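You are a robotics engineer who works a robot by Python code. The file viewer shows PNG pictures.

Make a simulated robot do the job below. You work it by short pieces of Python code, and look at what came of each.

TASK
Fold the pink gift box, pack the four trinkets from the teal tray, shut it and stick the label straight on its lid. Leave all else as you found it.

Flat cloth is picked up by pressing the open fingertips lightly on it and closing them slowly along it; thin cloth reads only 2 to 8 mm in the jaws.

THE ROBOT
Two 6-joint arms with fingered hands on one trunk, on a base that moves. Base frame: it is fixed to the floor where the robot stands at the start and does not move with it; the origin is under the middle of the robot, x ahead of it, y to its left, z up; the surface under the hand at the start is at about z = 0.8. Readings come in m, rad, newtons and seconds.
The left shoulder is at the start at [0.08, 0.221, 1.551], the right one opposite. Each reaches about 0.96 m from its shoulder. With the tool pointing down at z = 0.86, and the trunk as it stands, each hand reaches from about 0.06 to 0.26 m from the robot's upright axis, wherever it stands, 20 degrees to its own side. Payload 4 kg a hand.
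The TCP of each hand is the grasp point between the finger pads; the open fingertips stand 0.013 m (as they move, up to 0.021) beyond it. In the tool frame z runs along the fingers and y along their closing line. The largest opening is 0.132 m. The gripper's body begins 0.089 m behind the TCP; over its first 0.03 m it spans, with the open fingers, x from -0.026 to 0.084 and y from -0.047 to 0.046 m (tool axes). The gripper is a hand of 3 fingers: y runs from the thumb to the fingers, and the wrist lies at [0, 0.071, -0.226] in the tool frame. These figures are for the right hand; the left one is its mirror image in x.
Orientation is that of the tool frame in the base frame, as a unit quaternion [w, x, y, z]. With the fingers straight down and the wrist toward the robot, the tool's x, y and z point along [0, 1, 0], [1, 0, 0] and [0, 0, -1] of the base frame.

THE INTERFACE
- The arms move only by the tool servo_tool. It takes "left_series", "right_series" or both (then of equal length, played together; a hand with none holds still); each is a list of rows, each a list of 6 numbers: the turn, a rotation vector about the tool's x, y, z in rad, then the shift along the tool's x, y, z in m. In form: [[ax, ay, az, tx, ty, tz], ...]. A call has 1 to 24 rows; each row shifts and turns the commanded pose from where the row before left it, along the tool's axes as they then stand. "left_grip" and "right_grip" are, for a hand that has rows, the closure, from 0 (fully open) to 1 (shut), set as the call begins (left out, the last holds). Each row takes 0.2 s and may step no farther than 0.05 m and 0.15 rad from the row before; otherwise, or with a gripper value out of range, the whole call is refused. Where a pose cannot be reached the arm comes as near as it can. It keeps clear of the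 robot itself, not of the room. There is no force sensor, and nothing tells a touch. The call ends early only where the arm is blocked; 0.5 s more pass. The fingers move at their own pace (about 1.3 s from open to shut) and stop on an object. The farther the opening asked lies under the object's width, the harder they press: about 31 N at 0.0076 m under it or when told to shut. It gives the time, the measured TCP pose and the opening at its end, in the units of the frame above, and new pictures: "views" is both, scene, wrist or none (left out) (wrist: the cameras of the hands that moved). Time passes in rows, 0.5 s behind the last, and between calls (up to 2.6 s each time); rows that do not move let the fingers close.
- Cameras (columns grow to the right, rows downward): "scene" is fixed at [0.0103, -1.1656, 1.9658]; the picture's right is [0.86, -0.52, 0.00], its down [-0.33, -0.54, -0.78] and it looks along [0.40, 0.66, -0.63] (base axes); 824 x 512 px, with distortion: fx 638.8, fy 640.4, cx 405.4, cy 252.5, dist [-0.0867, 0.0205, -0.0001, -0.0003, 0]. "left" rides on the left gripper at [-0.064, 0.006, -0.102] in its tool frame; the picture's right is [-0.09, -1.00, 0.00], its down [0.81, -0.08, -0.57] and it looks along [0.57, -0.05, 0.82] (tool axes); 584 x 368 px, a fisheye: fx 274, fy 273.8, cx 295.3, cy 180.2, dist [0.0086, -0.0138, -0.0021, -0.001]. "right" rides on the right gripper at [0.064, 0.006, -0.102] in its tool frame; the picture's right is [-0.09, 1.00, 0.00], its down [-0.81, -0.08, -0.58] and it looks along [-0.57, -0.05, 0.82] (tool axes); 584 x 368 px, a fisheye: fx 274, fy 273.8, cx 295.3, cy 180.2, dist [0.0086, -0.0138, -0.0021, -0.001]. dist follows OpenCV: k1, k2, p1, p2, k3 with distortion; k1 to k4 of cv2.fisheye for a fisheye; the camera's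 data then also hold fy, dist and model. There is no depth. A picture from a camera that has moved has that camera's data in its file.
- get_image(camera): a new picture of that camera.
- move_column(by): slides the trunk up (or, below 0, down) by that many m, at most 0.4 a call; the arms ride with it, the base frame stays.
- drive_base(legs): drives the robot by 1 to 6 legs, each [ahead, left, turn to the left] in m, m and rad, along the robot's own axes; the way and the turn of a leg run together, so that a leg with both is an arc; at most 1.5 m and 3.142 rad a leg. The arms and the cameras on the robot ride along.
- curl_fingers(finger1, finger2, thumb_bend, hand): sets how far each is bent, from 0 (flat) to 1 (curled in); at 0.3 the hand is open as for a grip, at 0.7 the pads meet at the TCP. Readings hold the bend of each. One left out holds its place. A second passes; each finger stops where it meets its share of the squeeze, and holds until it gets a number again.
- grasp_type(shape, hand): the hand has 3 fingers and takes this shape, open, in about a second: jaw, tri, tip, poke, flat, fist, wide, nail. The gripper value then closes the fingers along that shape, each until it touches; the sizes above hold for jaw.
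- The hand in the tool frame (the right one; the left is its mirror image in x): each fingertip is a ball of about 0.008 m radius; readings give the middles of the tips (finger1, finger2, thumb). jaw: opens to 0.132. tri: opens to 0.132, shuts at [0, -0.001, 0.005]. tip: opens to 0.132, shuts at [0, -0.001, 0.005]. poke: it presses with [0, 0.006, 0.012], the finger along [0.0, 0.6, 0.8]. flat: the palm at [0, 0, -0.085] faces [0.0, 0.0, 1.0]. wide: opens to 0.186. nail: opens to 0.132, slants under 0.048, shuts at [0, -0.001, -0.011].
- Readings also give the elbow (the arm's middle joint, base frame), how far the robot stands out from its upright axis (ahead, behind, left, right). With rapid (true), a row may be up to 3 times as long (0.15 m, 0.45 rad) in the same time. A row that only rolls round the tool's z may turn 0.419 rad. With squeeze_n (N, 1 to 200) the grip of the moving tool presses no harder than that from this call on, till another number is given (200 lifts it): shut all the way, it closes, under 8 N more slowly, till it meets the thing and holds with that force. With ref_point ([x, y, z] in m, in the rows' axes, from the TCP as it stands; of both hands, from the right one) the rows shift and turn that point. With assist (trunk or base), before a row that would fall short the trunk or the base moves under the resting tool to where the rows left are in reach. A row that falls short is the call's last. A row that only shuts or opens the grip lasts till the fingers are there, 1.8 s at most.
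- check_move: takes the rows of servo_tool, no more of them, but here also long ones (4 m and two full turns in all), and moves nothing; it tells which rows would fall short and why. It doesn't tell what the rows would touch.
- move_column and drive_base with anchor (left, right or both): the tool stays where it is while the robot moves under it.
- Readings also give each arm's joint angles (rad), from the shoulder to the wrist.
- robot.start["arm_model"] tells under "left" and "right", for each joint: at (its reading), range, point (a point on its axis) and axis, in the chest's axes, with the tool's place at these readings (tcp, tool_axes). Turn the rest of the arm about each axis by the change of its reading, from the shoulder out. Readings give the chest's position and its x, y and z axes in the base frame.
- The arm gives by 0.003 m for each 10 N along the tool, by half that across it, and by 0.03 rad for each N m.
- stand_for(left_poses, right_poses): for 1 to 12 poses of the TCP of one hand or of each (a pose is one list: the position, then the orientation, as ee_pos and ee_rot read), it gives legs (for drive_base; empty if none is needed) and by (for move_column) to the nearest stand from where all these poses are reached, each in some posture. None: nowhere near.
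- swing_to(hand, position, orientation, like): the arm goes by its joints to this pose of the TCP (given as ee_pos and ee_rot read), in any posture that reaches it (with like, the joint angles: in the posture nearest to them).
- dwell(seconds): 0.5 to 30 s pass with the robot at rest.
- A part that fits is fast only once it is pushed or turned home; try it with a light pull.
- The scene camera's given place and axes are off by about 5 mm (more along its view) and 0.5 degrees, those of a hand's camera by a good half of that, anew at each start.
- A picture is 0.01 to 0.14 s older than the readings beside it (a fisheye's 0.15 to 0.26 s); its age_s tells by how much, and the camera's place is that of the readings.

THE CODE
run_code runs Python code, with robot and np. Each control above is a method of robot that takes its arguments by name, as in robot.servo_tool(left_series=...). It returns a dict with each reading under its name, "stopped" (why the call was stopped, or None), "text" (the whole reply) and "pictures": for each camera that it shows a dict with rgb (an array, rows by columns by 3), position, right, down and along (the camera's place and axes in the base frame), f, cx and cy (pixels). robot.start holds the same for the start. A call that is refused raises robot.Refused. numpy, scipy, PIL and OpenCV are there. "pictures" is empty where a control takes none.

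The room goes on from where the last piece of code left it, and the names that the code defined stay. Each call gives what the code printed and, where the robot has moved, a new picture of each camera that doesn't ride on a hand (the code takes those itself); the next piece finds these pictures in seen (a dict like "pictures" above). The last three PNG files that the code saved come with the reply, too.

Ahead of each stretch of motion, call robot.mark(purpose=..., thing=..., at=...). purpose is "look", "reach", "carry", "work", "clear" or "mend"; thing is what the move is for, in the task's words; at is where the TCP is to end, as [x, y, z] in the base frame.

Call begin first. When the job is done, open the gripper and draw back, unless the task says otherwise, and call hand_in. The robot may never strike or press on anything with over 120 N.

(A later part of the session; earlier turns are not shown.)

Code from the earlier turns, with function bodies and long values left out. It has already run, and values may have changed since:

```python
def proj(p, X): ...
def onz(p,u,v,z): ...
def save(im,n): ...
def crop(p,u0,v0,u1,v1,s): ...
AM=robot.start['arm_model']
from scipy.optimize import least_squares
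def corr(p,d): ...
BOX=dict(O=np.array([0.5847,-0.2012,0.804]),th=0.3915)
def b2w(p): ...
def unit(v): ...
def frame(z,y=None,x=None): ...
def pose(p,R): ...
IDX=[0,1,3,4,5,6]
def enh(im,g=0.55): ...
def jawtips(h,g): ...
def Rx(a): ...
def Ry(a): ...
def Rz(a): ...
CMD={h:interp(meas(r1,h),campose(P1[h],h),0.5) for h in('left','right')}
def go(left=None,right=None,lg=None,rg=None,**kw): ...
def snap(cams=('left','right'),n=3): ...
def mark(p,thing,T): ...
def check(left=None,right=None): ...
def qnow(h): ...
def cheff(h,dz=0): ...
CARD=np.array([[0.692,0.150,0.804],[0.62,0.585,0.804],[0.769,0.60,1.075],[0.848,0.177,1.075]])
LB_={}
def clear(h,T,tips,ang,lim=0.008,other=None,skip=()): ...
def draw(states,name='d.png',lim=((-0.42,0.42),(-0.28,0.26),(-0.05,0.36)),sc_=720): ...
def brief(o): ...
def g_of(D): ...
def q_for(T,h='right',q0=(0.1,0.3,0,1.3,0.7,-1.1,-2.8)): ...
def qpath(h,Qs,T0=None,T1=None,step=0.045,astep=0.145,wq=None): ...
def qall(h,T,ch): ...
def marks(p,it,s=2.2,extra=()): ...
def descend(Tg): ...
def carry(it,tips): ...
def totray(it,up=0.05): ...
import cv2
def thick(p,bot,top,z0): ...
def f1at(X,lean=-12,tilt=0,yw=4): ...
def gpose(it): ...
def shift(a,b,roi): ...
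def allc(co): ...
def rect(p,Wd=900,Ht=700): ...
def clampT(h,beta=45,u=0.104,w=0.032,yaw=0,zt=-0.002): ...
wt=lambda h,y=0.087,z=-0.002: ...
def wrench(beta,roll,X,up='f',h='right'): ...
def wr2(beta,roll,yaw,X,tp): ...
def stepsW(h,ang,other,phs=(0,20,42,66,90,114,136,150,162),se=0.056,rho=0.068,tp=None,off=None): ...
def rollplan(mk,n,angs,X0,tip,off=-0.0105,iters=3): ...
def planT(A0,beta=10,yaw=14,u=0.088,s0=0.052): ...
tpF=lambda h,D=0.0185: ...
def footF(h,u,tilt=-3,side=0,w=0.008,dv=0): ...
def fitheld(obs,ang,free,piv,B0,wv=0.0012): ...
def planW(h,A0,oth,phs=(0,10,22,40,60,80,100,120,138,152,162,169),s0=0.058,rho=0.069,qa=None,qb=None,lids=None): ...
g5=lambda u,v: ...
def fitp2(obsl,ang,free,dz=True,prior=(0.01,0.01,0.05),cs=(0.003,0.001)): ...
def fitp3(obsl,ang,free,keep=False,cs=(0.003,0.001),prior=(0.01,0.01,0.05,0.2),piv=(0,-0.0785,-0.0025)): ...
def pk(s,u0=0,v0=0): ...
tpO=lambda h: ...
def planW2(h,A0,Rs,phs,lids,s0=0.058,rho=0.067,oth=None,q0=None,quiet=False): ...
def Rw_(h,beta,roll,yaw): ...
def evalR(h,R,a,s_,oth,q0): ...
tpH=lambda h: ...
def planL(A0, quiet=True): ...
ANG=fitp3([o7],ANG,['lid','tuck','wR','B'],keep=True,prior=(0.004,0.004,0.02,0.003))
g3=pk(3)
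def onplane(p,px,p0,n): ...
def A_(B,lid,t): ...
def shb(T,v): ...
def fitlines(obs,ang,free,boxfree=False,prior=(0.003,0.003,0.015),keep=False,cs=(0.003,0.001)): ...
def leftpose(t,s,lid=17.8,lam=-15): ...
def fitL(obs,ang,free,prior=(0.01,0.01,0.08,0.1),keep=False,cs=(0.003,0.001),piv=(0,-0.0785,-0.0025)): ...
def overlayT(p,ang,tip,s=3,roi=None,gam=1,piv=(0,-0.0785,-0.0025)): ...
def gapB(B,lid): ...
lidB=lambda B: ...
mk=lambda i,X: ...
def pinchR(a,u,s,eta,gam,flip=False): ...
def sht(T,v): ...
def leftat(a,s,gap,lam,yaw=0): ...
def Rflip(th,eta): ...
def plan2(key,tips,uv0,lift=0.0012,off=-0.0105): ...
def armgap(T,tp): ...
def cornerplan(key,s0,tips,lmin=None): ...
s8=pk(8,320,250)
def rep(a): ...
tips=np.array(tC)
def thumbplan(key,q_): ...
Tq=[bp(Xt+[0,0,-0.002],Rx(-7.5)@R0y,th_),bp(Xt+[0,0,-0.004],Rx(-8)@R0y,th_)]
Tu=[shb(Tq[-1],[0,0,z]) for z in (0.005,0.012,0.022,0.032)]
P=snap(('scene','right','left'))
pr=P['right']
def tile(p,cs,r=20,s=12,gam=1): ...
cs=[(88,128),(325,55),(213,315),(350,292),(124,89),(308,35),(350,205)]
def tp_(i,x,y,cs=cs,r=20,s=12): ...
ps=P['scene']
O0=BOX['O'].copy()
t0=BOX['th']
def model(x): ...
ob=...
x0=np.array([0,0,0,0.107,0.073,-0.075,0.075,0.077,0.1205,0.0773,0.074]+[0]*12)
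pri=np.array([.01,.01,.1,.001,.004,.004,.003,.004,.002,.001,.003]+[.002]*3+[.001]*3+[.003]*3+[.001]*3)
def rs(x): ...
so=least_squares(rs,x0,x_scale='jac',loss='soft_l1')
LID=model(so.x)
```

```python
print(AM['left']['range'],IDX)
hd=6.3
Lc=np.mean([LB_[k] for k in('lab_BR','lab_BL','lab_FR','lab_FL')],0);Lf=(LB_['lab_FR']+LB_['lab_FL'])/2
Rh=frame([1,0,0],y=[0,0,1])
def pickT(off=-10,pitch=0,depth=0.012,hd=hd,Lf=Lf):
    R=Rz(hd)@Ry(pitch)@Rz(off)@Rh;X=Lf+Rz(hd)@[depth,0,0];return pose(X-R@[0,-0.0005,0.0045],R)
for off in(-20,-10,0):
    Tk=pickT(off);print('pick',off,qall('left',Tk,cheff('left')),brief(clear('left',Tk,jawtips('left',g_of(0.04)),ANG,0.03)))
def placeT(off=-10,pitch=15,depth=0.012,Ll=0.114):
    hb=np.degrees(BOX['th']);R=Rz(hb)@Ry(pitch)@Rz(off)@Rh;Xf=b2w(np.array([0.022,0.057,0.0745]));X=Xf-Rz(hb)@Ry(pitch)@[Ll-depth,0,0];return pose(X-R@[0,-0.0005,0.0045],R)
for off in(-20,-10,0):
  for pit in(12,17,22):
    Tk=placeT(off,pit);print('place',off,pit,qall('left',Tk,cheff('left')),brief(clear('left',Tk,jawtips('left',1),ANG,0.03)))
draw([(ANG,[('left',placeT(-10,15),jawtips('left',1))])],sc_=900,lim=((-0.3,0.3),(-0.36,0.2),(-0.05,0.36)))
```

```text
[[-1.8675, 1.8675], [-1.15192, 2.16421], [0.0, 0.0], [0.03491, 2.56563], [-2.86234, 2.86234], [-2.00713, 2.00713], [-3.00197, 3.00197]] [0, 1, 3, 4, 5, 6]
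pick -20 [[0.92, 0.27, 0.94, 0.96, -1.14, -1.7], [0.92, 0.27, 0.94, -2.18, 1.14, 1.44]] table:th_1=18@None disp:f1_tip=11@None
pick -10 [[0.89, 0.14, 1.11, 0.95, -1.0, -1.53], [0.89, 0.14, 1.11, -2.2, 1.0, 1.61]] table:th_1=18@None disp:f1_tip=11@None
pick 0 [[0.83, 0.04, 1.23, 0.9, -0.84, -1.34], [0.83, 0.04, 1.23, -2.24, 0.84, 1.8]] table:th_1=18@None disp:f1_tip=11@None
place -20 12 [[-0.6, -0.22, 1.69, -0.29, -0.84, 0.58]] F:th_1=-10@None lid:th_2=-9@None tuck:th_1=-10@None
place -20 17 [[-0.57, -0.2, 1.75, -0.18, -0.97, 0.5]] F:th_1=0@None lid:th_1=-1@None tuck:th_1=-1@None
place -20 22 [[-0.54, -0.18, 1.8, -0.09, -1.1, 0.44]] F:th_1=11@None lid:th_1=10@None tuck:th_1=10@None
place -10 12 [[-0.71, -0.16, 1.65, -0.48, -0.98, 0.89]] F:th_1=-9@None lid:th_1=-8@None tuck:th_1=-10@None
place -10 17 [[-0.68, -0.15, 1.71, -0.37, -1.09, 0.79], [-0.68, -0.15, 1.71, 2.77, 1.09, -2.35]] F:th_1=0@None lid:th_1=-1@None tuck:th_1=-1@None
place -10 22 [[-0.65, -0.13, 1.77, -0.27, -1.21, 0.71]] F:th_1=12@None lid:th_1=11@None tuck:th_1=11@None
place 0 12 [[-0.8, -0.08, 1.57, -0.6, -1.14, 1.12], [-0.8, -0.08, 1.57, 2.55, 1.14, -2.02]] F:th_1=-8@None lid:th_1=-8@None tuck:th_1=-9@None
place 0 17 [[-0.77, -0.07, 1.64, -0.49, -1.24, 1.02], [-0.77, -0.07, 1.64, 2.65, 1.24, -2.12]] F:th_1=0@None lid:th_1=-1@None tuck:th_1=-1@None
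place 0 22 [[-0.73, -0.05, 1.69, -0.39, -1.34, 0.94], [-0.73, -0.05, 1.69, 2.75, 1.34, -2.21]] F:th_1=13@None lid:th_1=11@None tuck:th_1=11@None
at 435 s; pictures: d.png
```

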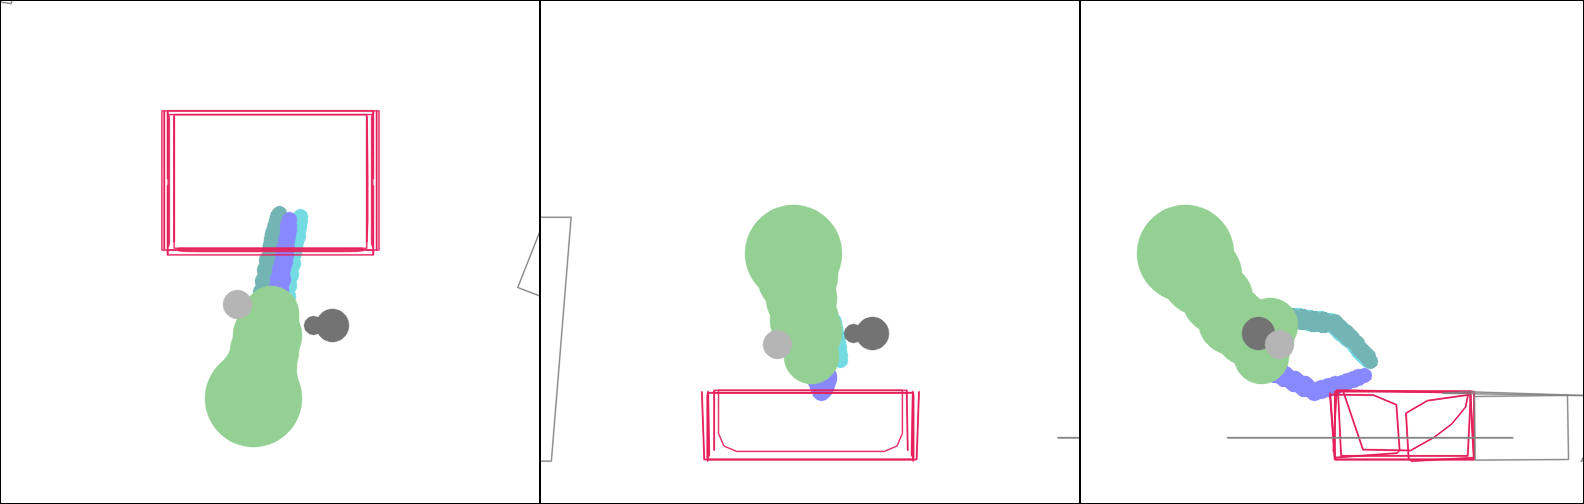

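```python
gP=g_of(0.042);tP=jawtips('left',gP)
Tk=pickT(-10)
Tpre=pickT(-10,pitch=12,depth=-0.045);Tpre[2,3]+=0.022
q0=qnow('left')[IDX]
T1=shb(CMD['left'],[-0.005,0.012,0.05]);q1,_=q_for(T1,'left',q0)
T2=shb(CMD['left'],[-0.05,0.02,0.12]);q2,_=q_for(T2,'left',q1)
qp,e_=q_for(Tpre,'left',[0.89,0.14,1.11,0.95,-1.0,-1.53]);print(q0.round(2),q1.round(2),q2.round(2),qp.round(2),e_)
T3_=pickT(-10,pitch=35,depth=-0.05);T3_[:3,3]+=[0,-0.06,0.10];q3,e_=q_for(T3_,'left',qp);print(q3.round(2),e_)
Pl=qpath('left',[q0,q1,q2,q3,qp],T1=Tpre)
print(len(Pl))
for i,T in enumerate(Pl):
    g=min(gP,(i*0.2+0.5)/1.3);print(i,T[:3,3].round(3),T[:3,2].round(2),brief(clear('left',T,jawtips('left',g),ANG,0.04,other=('right',CMD['right'],tips))))
check(left=Pl)
```

```text
[-0.29  0.59  0.84 -0.27 -0.58 -2.37] [-0.27  0.58  0.99 -0.2  -0.72 -2.46] [-0.2   0.55  1.25 -0.09 -0.93 -2.61] [ 0.97  0.02  1.46  0.66 -1.28 -1.29] 5.961320326264286e-10
[ 0.77 -0.02  1.94  0.29 -1.83 -0.84] 1.3600232051658168e-14
26
0 [ 0.773 -0.184  0.917] [ 0.21 -0.25 -0.94] clear
1 [ 0.777 -0.169  0.957] [ 0.22 -0.25 -0.94] clear
2 [ 0.771 -0.143  0.991] [ 0.21 -0.25 -0.94] clear
3 [ 0.752 -0.111  1.006] [ 0.2  -0.3  -0.93] clear
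4 [ 0.734 -0.088  1.009] [ 0.19 -0.36 -0.91] clear
5 [ 0.717 -0.068  1.01 ] [ 0.2  -0.41 -0.89] clear
6 [ 0.702 -0.051  1.01 ] [ 0.22 -0.46 -0.86] clear
7 [ 0.687 -0.035  1.009] [ 0.25 -0.5  -0.83] clear
8 [ 0.673 -0.02   1.008] [ 0.28 -0.53 -0.8 ] clear
9 [ 0.659 -0.005  1.007] [ 0.32 -0.55 -0.77] clear
10 [0.646 0.009 1.005] [ 0.37 -0.56 -0.74] clear
11 [0.633 0.024 1.004] [ 0.42 -0.56 -0.71] clear
12 [0.619 0.039 1.002] [ 0.47 -0.56 -0.68] clear
13 [0.606 0.053 1.   ] [ 0.52 -0.54 -0.66] clear
14 [0.593 0.068 0.998] [ 0.57 -0.51 -0.64] clear
15 [0.579 0.083 0.996] [ 0.62 -0.48 -0.62] clear
16 [0.564 0.098 0.994] [ 0.66 -0.43 -0.61] clear
17 [0.548 0.113 0.991] [ 0.7  -0.38 -0.6 ] clear
18 [0.532 0.128 0.988] [ 0.73 -0.32 -0.6 ] clear
19 [0.515 0.143 0.985] [ 0.76 -0.26 -0.59] clear
20 [0.496 0.158 0.982] [ 0.78 -0.2  -0.59] clear
21 [0.477 0.174 0.98 ] [ 0.8  -0.14 -0.59] clear
22 [0.456 0.195 0.984] [ 0.83 -0.08 -0.56] clear
23 [0.456 0.217 0.965] [ 0.89 -0.09 -0.44] clear
24 [0.461 0.234 0.934] [ 0.94 -0.09 -0.32] clear
25 [0.462 0.253 0.904] [ 0.98 -0.07 -0.2 ] clear
every row is in reach
left fingertips at the last pose, as now bent (base frame): [[0.493, 0.212, 1.029], [0.494, 0.236, 1.026], [0.426, 0.208, 0.896]]
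at 435 s; pictures: scene
```

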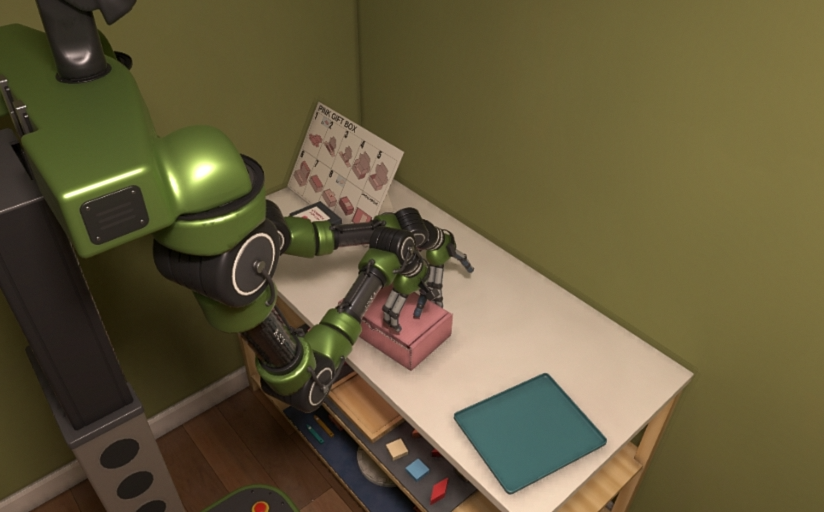

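```python
mark('reach','label',Tk)
go(left=Pl[:22],lg=gP)
Pa=snap(('left','scene','right'))
save(crop(Pa['left'],0,0,584,368,3),'l.png')
save(crop(Pa['scene'],240,170,480,400,6),'s.png')
```

```text
left t 440.3 tcp [-0.3775 -0.0013  0.1731] err mm [-1.5  0.  -1.3] deg [ 0.  -0.5 -0.1] gap 0.0248 q [ 0.68 -0.    1.92  0.24 -1.81 -0.89] 
   tips tool [[-12.1, 19.5, 4.9], [11.4, 20.6, 4.7], [-0.6, -21.9, 3.9]] box [[-360.5, 7.6, 186.6], [-381.4, 18.3, 186.5], [-380.4, -10.6, 153.1]]
at 440 s; pictures: scene, l.png, s.png
```

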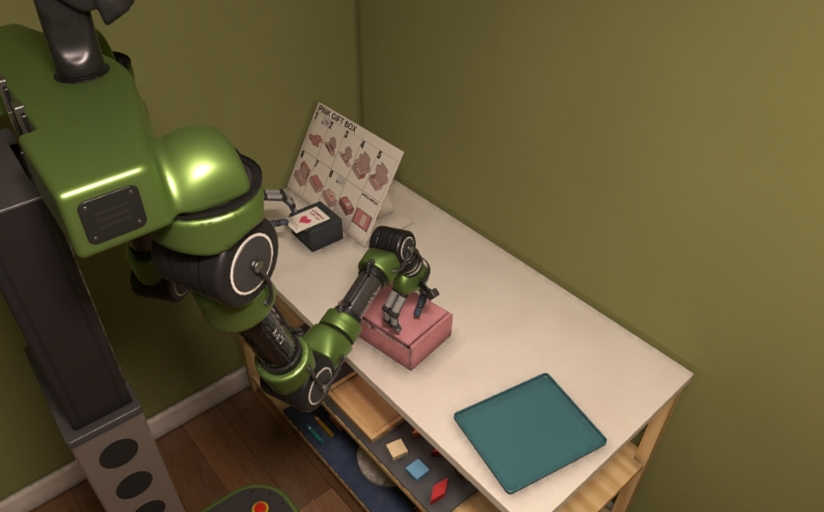

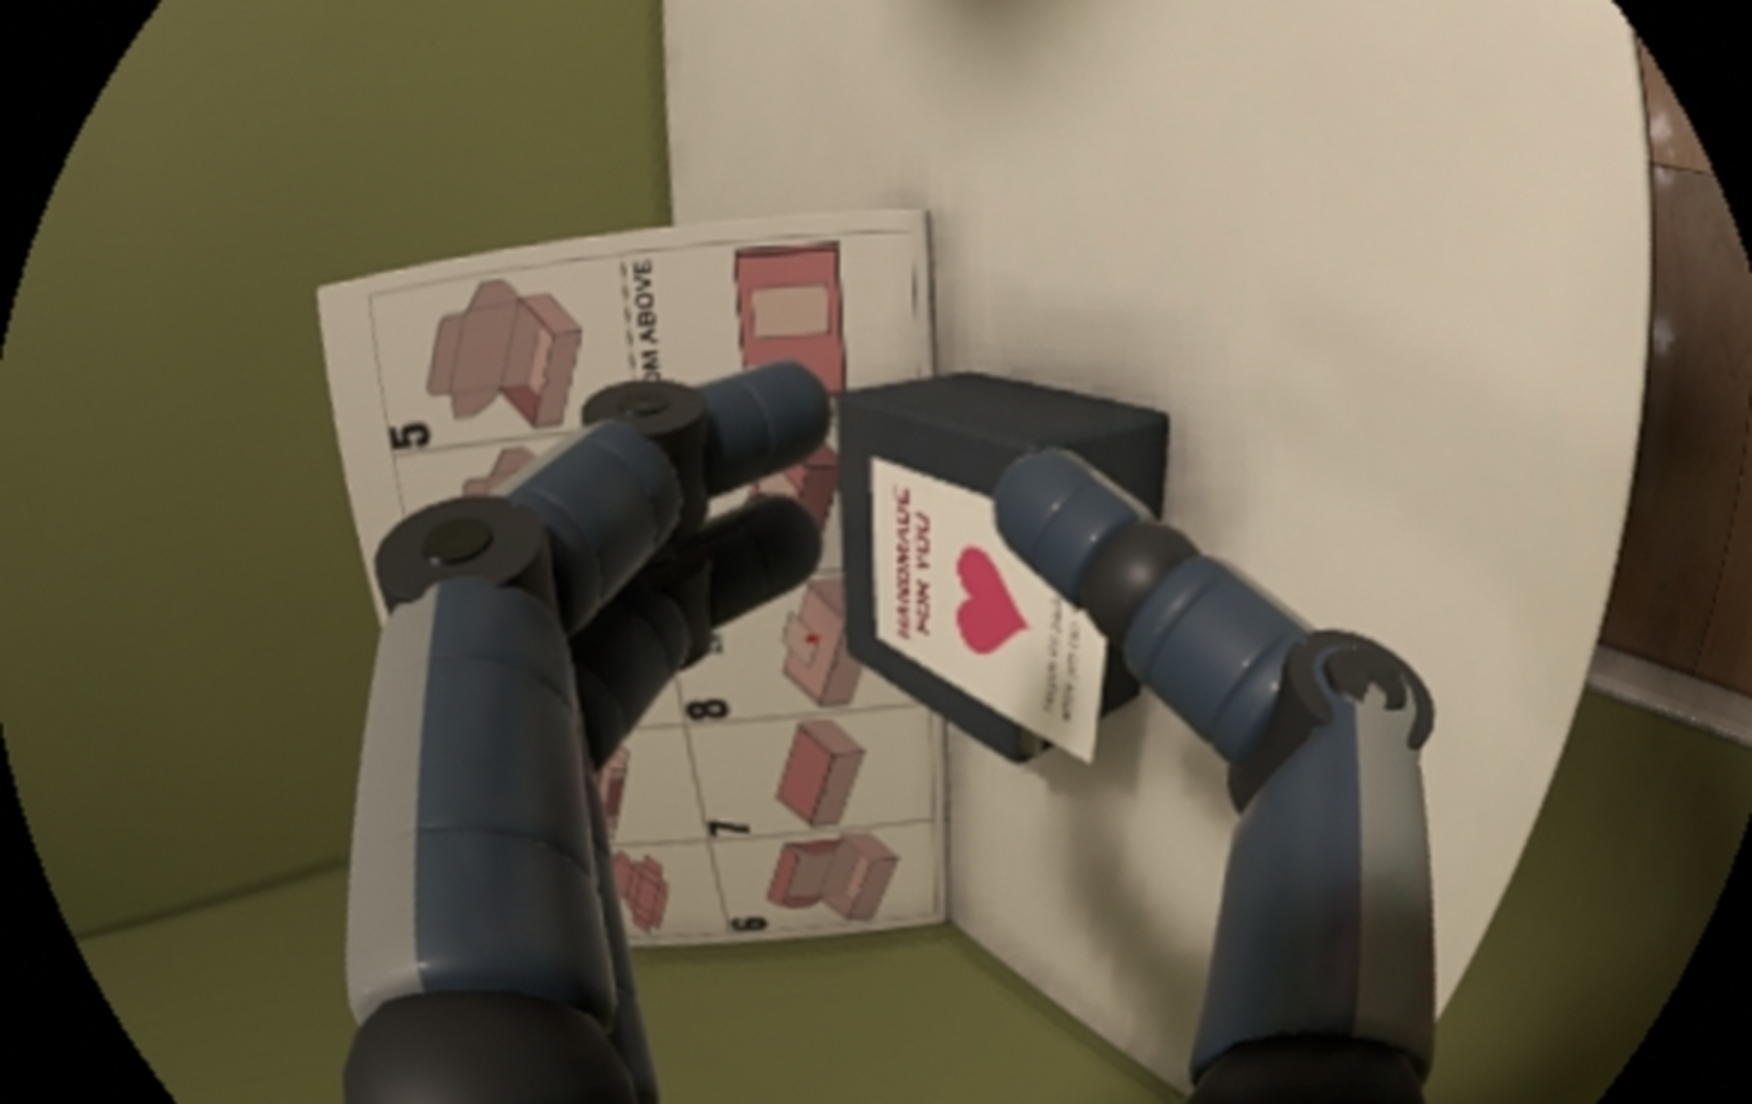

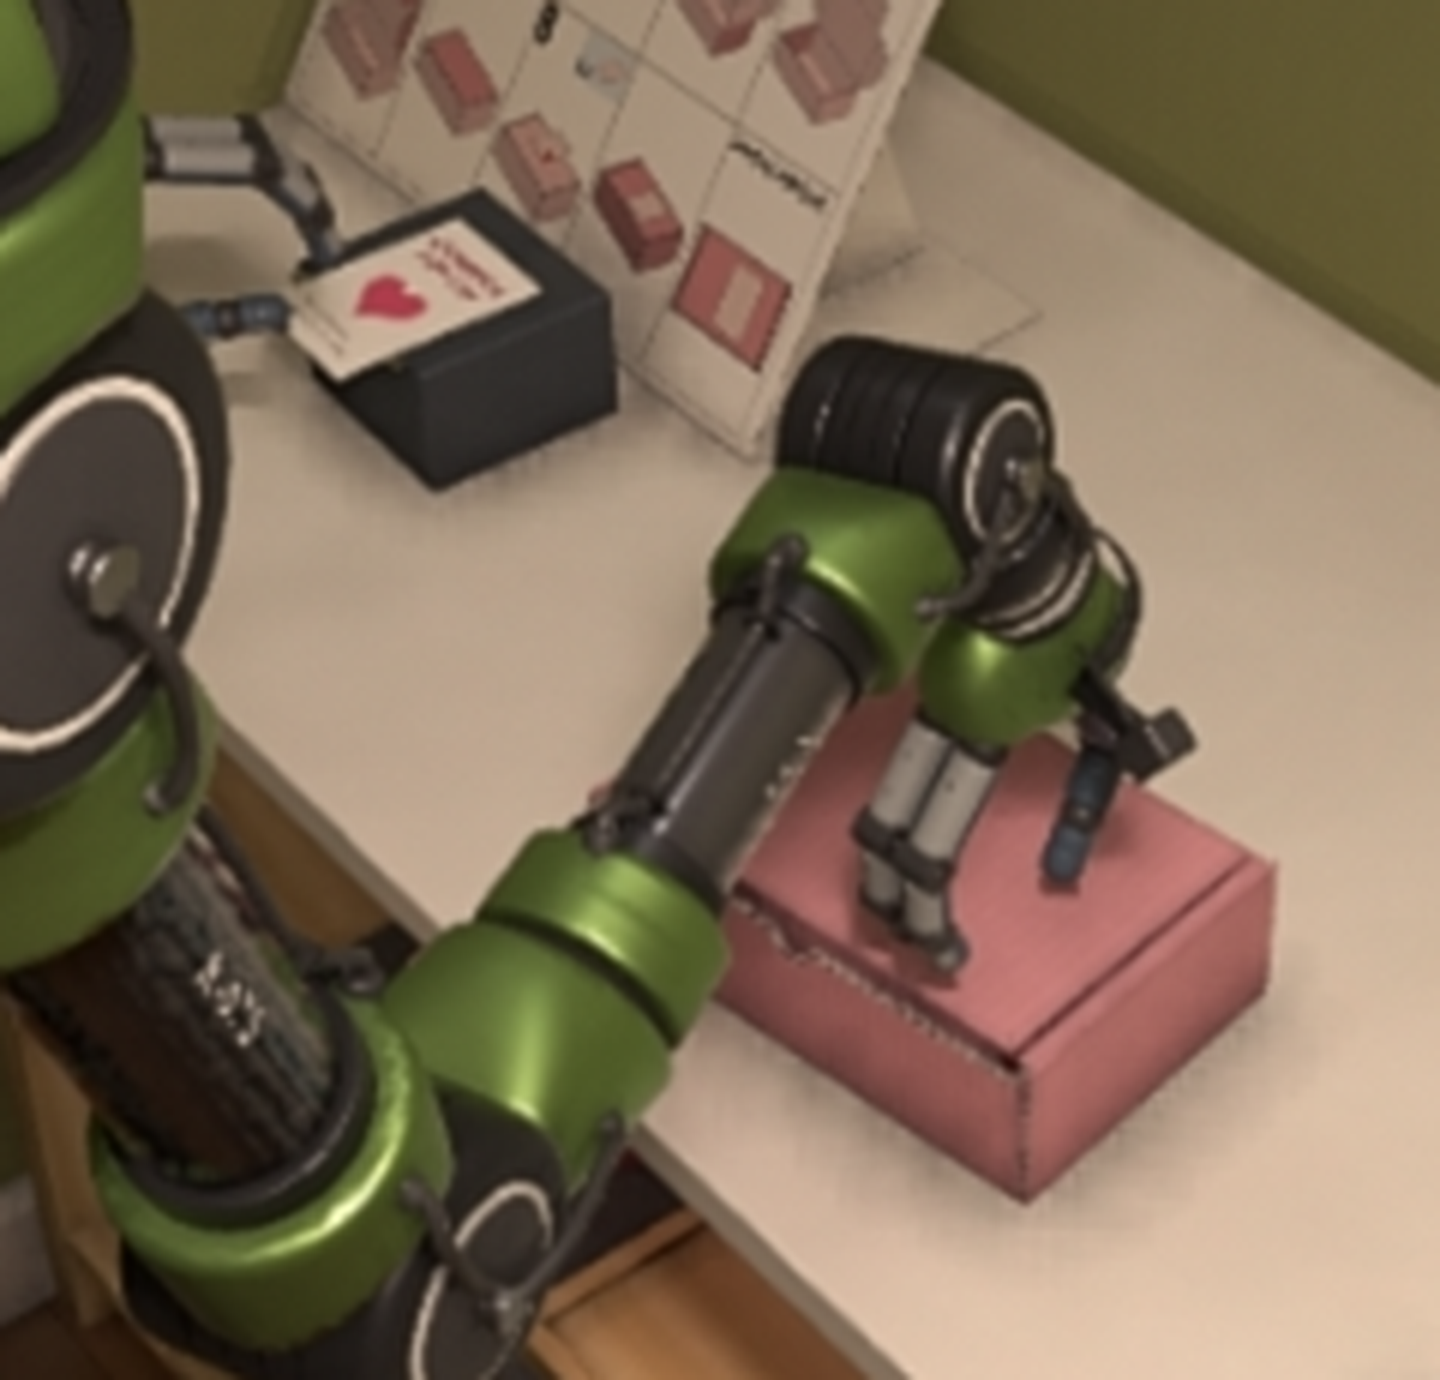

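```python
pl=Pa['left'];ps=Pa['scene']
def rect(p,O,ex,ey,w,h,res):
    xs=np.arange(0,w,res);ys=np.arange(0,h,res)[::-1];X=O+xs[None,:,None]*ex+ys[:,None,None]*ey
    m=proj(p,X.reshape(-1,3)).reshape(len(ys),len(xs),2).astype(np.float32)
    return cv2.remap(p['rgb'],m[...,0],m[...,1],cv2.INTER_CUBIC)
ex=unit(CARD[0]-CARD[1]);ey=CARD[3]-CARD[0];ey=unit(ey-ex*(ey@ex))
a=rect(pl,CARD[0]-ex*0.2,ex,ey,0.21,0.17,0.00022);b_=rect(ps,CARD[0]-ex*0.2,ex,ey,0.21,0.17,0.00022)
save(np.hstack([a,b_]),'c.png')
save(crop(pl,270,115,400,265,9),'l.png')
save(crop(ps,280,195,350,255,16),'s.png')
```

```text
at 440 s; pictures: c.png, l.png, s.png
```

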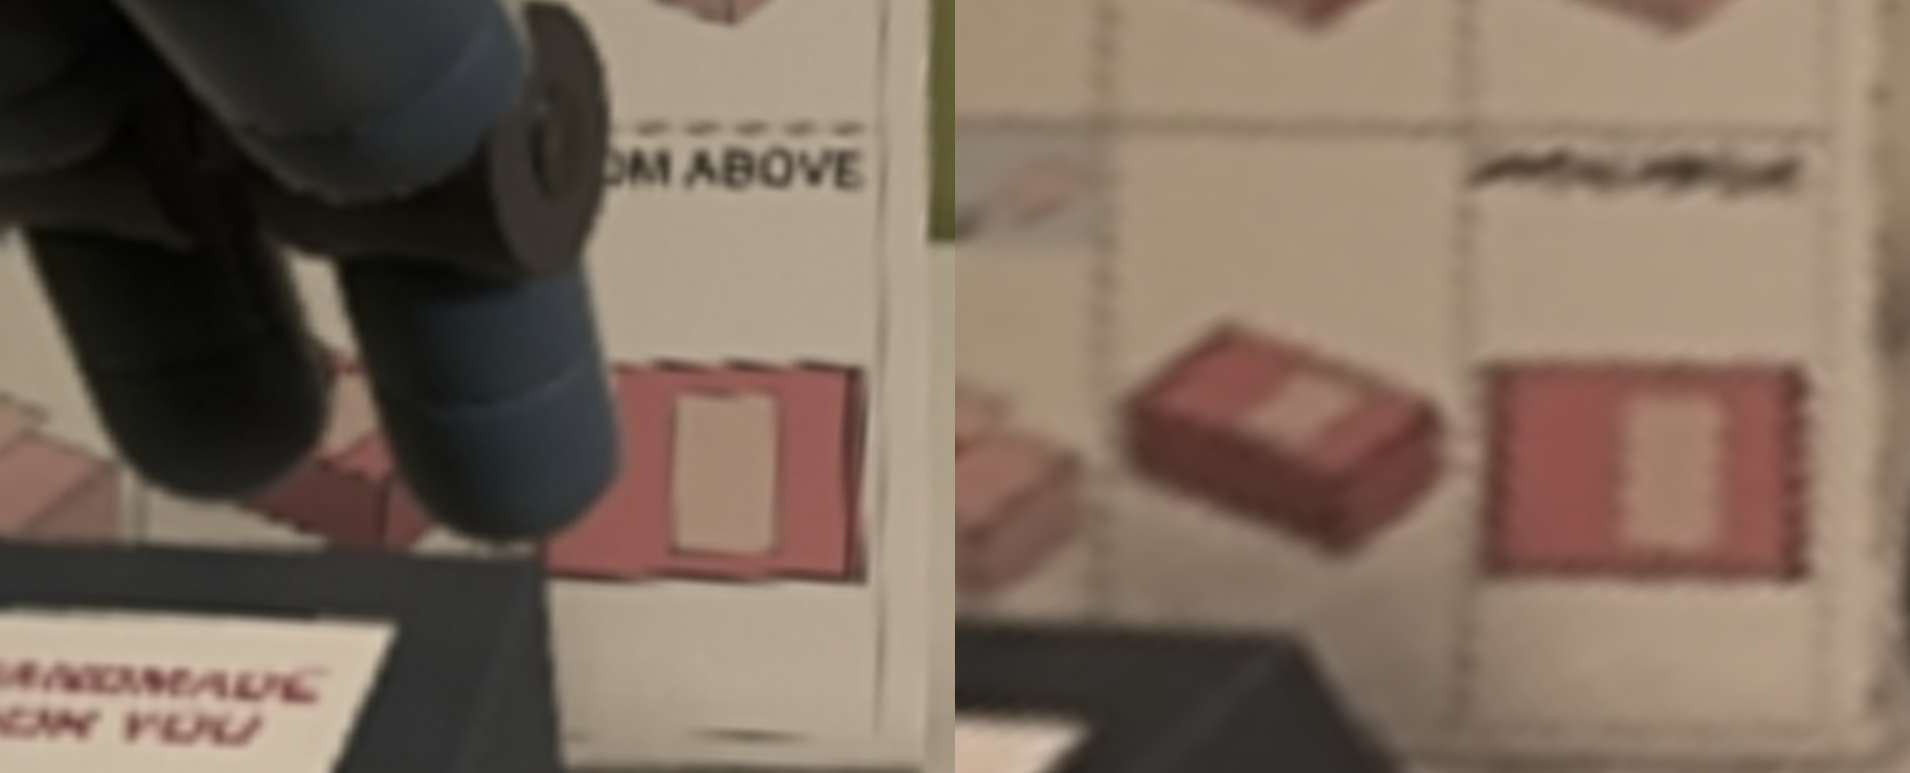

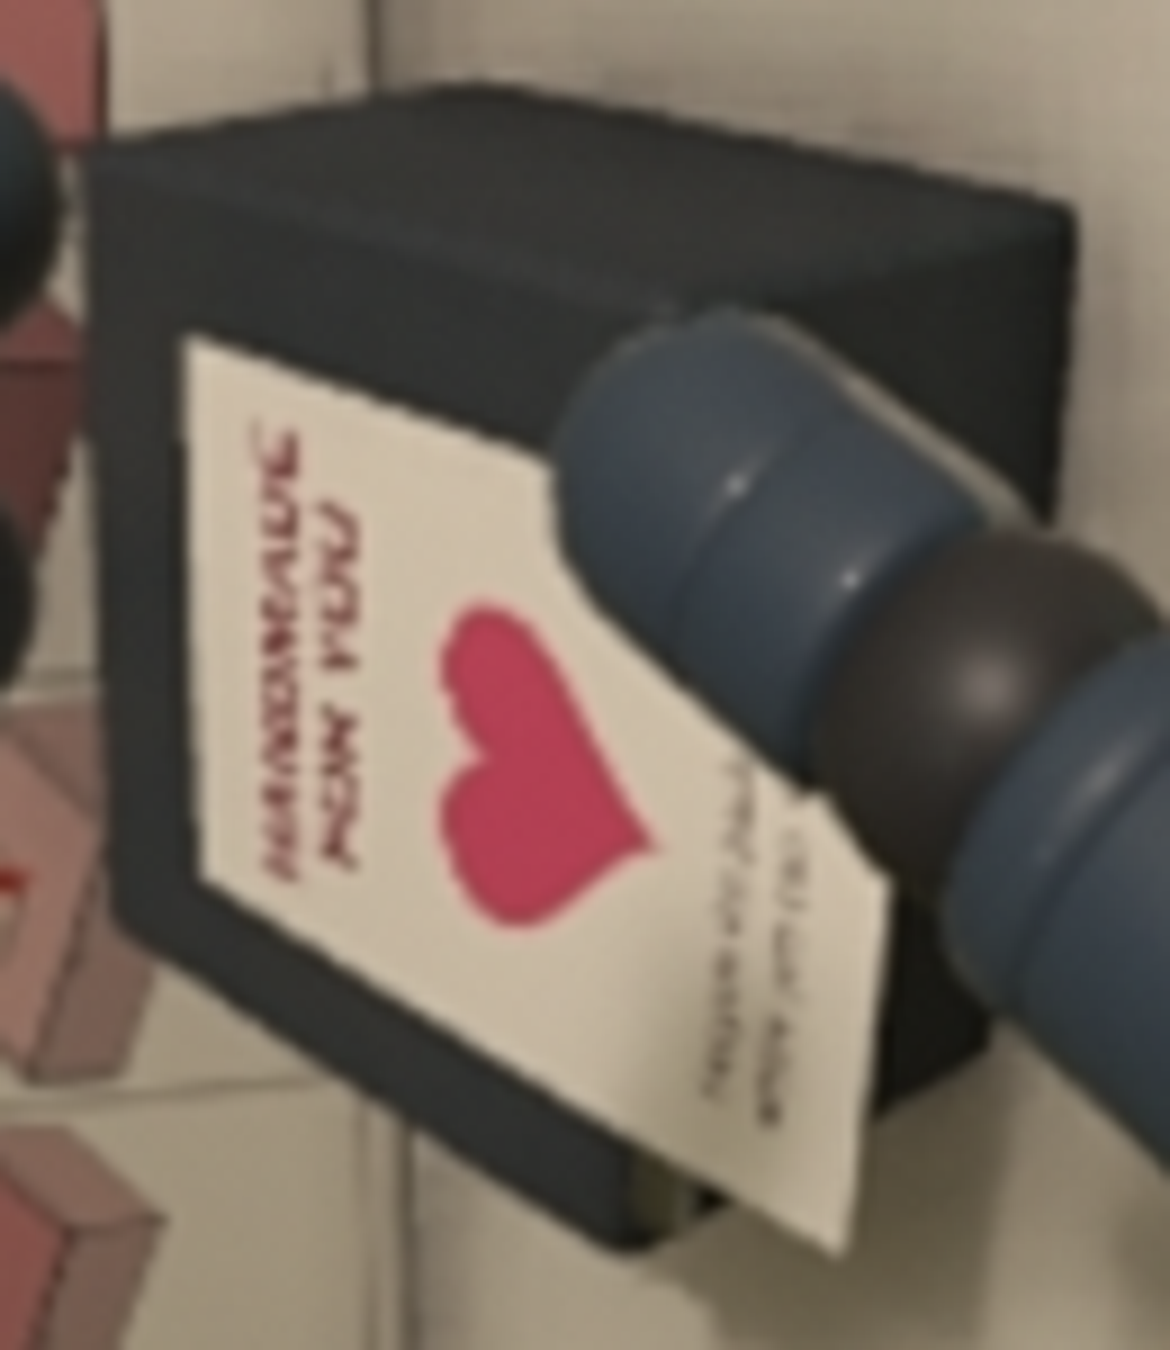

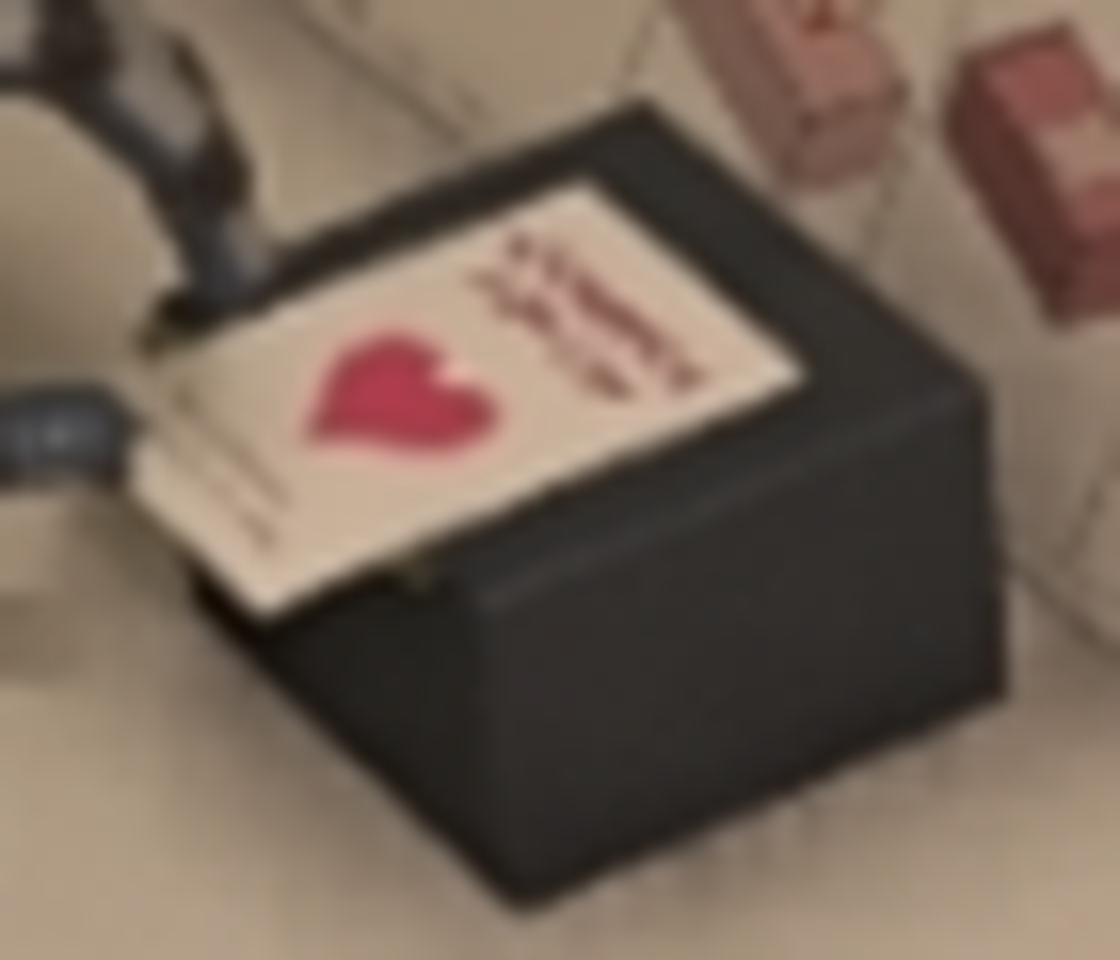

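```python
go(left=Pl[22:])
Pb=snap(('left','scene'))
save(crop(Pb['left'],0,0,584,368,3),'l.png')
save(crop(Pb['left'],230,90,380,290,7),'l2.png')
save(crop(Pb['scene'],260,190,350,260,14),'s.png')
```

```text
left t 441.6 tcp [-0.455   0.008   0.0968] err mm [ 1.4 -0.6 -1. ] deg [ 0.  -0.4 -0.4] gap 0.0248 q [ 0.96  0.01  1.46  0.66 -1.28 -1.28] 
   tips tool [[-12.1, 19.5, 4.9], [11.4, 20.6, 4.7], [-0.6, -21.9, 3.9]] box [[-441.3, 11.9, 115.4], [-463.2, 20.6, 115.5], [-453.8, 6.8, 74.6]]
at 442 s; pictures: scene, l.png, l2.png, s.png
```

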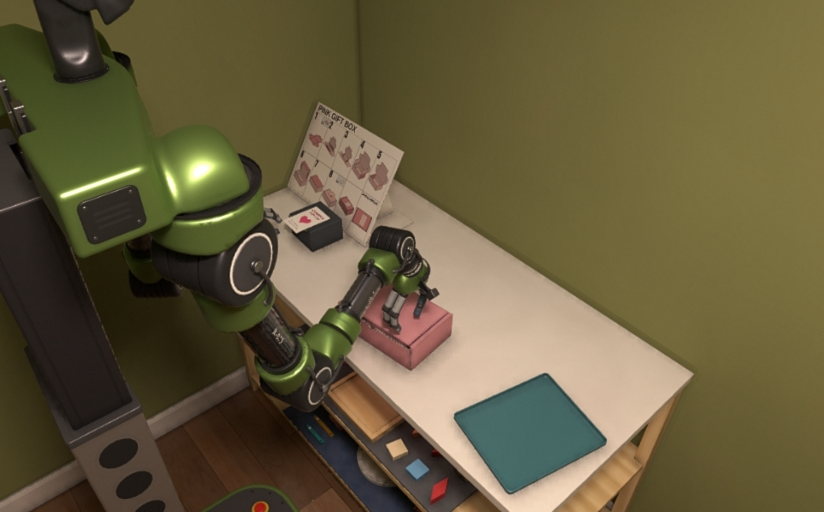

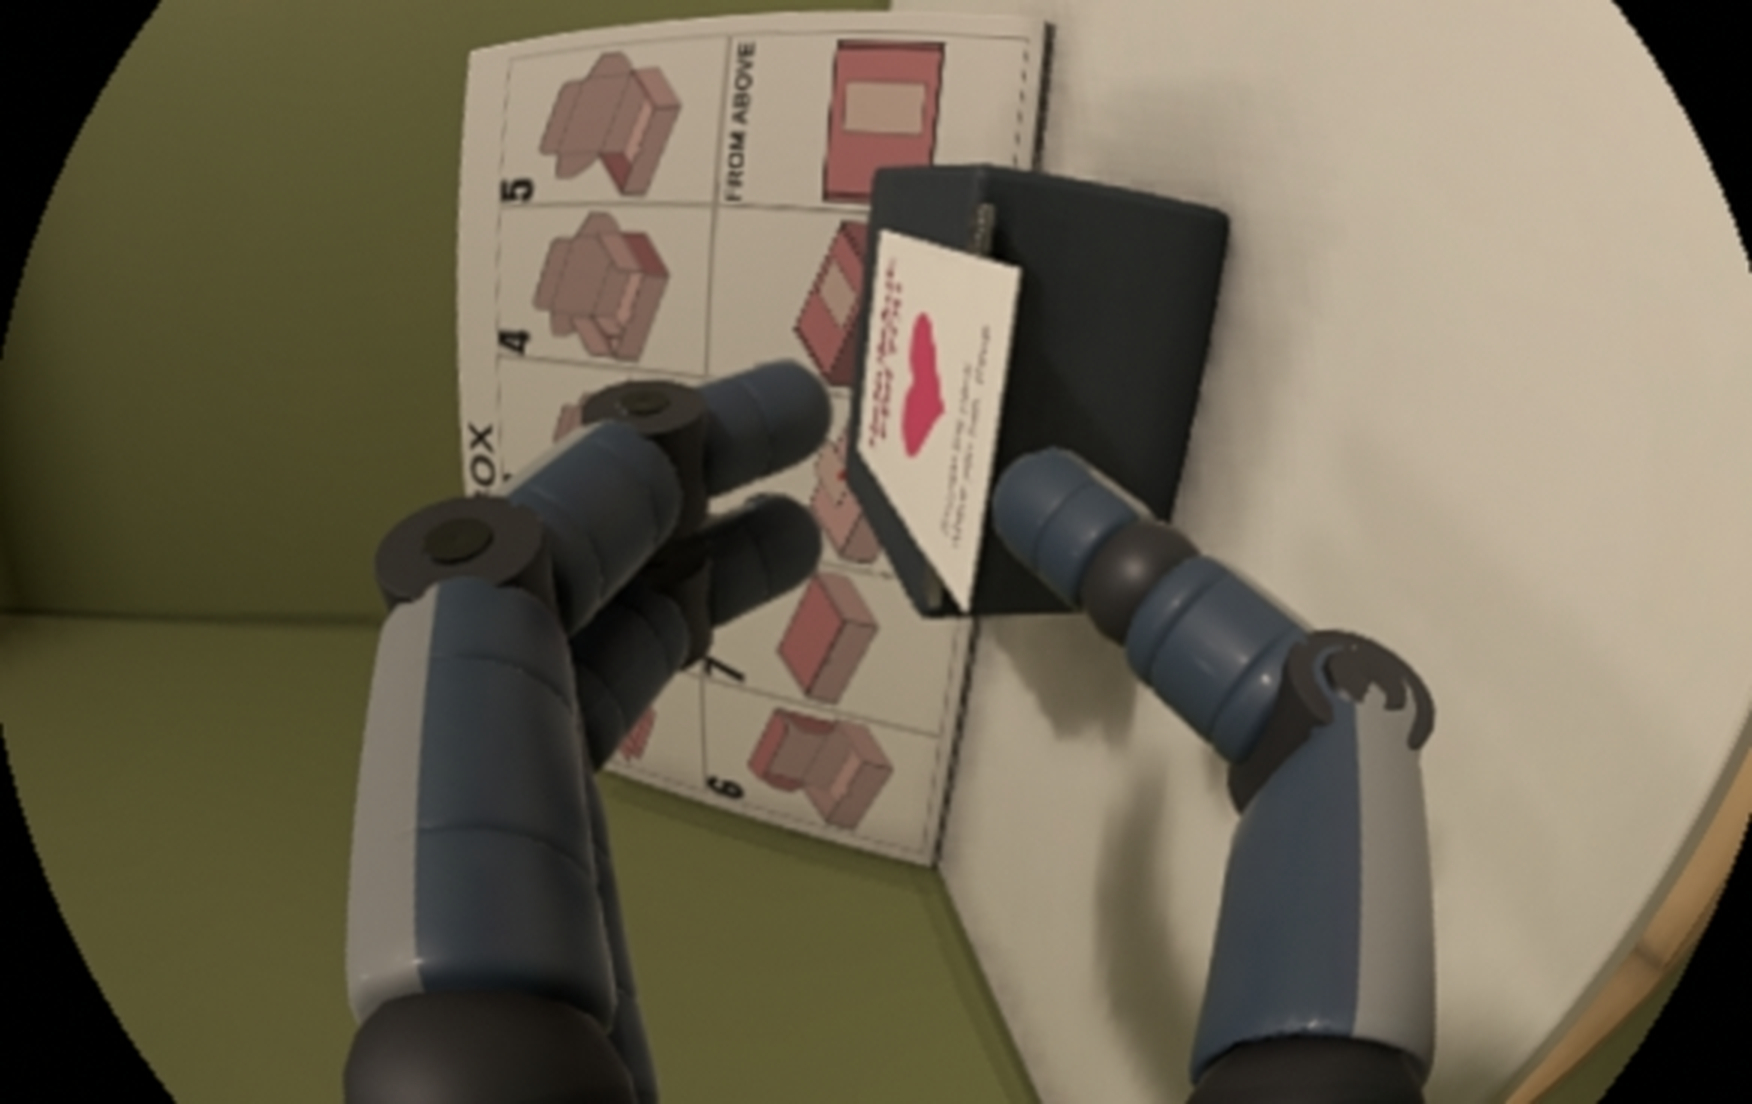

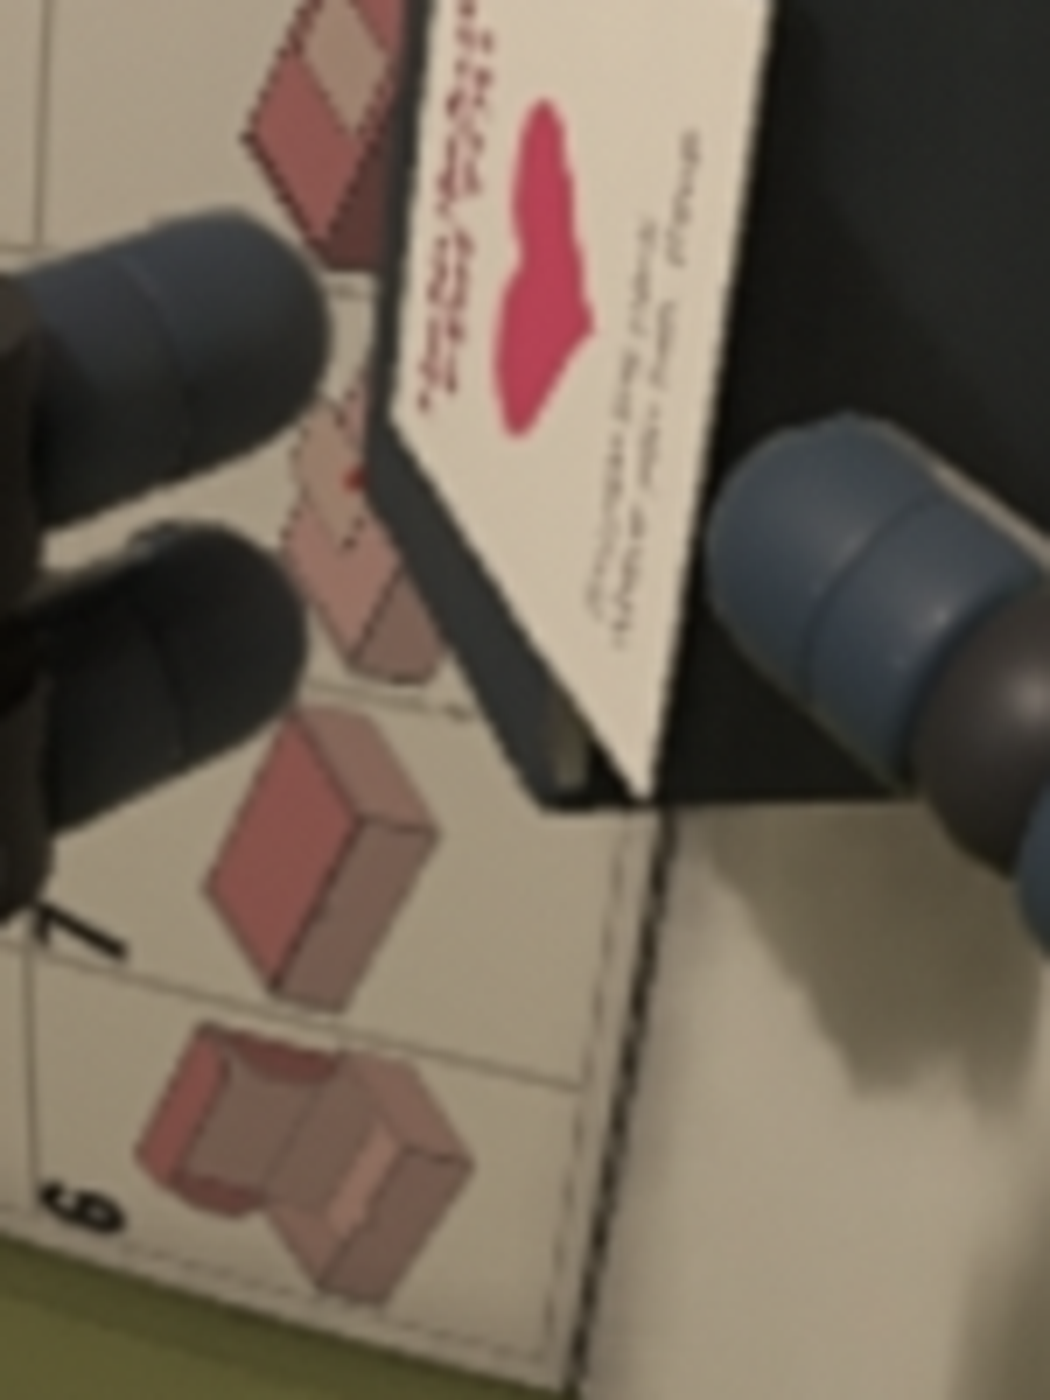

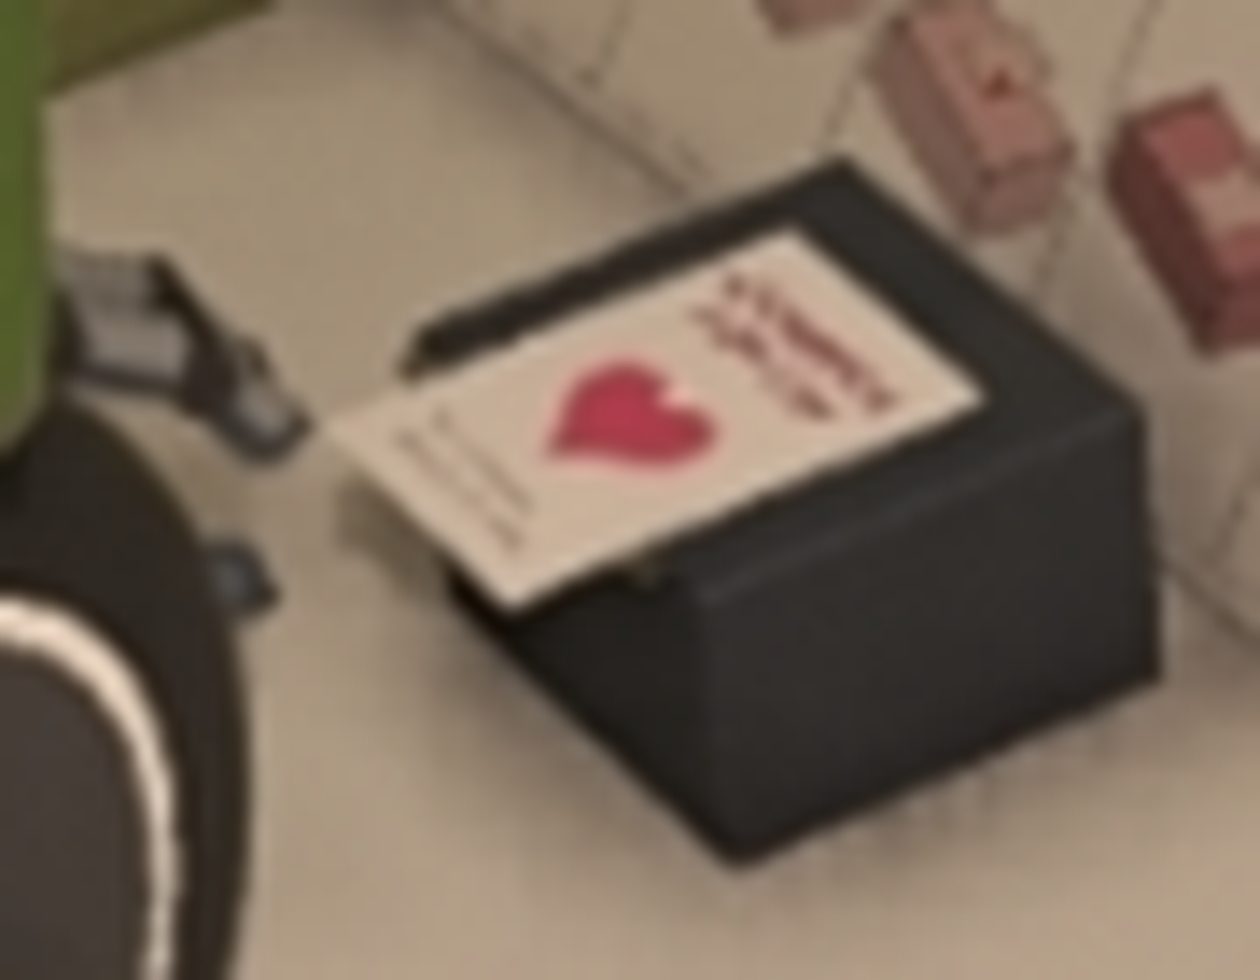

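```python
la=pk(9,270,115);lb=pk(7,230,90);sb=pk(14,260,190)
pics=[Pa['left'],Pb['left'],Pb['scene']]
ob=[(0,'BR',la(185,335)),(0,'BL',la(203,878)),(0,'FL',la(843,1255)),
(1,'BR',g3(881,229)),(1,'FR',g3(1022,268)),(1,'BL',lb(390,412)),(1,'FL',lb(648,808)),
(2,'BR',sb(986,400)),(2,'BL',sb(792,228)),(2,'FR',sb(512,610)),(2,'FL',sb(322,425))]
def labm(x):
    R=Rz(x[3])@Ry(x[4])@Rx(x[5]);L,W=x[6:8]
    return {k:x[:3]+R@[a*L/2,b_*W/2,0] for k,(a,b_) in dict(BR=(1,-1),BL=(1,1),FR=(-1,-1),FL=(-1,1)).items()}
x0=np.r_[Lc,6.3,0,0,0.114,0.077,np.zeros(18)];pri=np.r_[[.02]*3,5,1.5,0.7,.005,.005,[.001]*3,[.002]*3,[.001]*3,[.002]*3,[.002]*3,[.001]*3]
def rs(x):
    m=labm(x);pc=[corr(p,x[8+6*k:14+6*k]) for k,p in enumerate(pics)];e=np.array([proj(pc[k],m[n])-px for k,n,px in ob]);rs.e=e
    return np.r_[e.ravel()*2,(x-x0)/pri]
so=least_squares(rs,x0,x_scale='jac',loss='soft_l1');rs(so.x);print(so.x.round(4),np.hypot(*rs.e.T).round(1))
LX=so.x[:8].copy();LM=labm(LX);print(LM)
for nm_,px in(('lipR',g3(992,207)),('lipR2',g3(989,250)),('lipL',lb(582,785)),('topFR',g3(985,168))):
    X=onz(pics[1],*px,0.877);print(nm_,X.round(4),((X-LX[:3])@Rz(LX[3])).round(4))
a=rect(Pb['left'],CARD[0]-ex*0.11,ex,ey,0.12,0.10,0.0001);save(a,'c.png')
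```

```text
[ 0.5665  0.269   0.875   6.1465 -1.3179  0.4318  0.1154  0.0776 -0.0001  0.      0.      0.0008  0.0011  0.0001  0.0001  0.0001 -0.     -0.0012 -0.0026
  0.0009 -0.0012 -0.0022 -0.0005 -0.0002  0.0002 -0.0001] [0.3 0.4 0.1 1.2 0.2 0.8 0.3 0.4 0.2 0.2 0.6]
{'BR': array([0.628 , 0.2366, 0.876 ]), 'BL': array([0.6197, 0.3138, 0.8766]), 'FR': array([0.5133, 0.2243, 0.8734]), 'FL': array([0.505 , 0.3014, 0.874 ])}
lipR [0.5207 0.2156 0.877 ] [-0.0513 -0.0482  0.002 ]
lipR2 [0.5184 0.2242 0.877 ] [-0.0526 -0.0394  0.002 ]
lipL [0.5107 0.3061 0.877 ] [-0.0515  0.0428  0.002 ]
topFR [0.5285 0.2083 0.877 ] [-0.0444 -0.0563  0.002 ]
at 442 s; pictures: c.png
```

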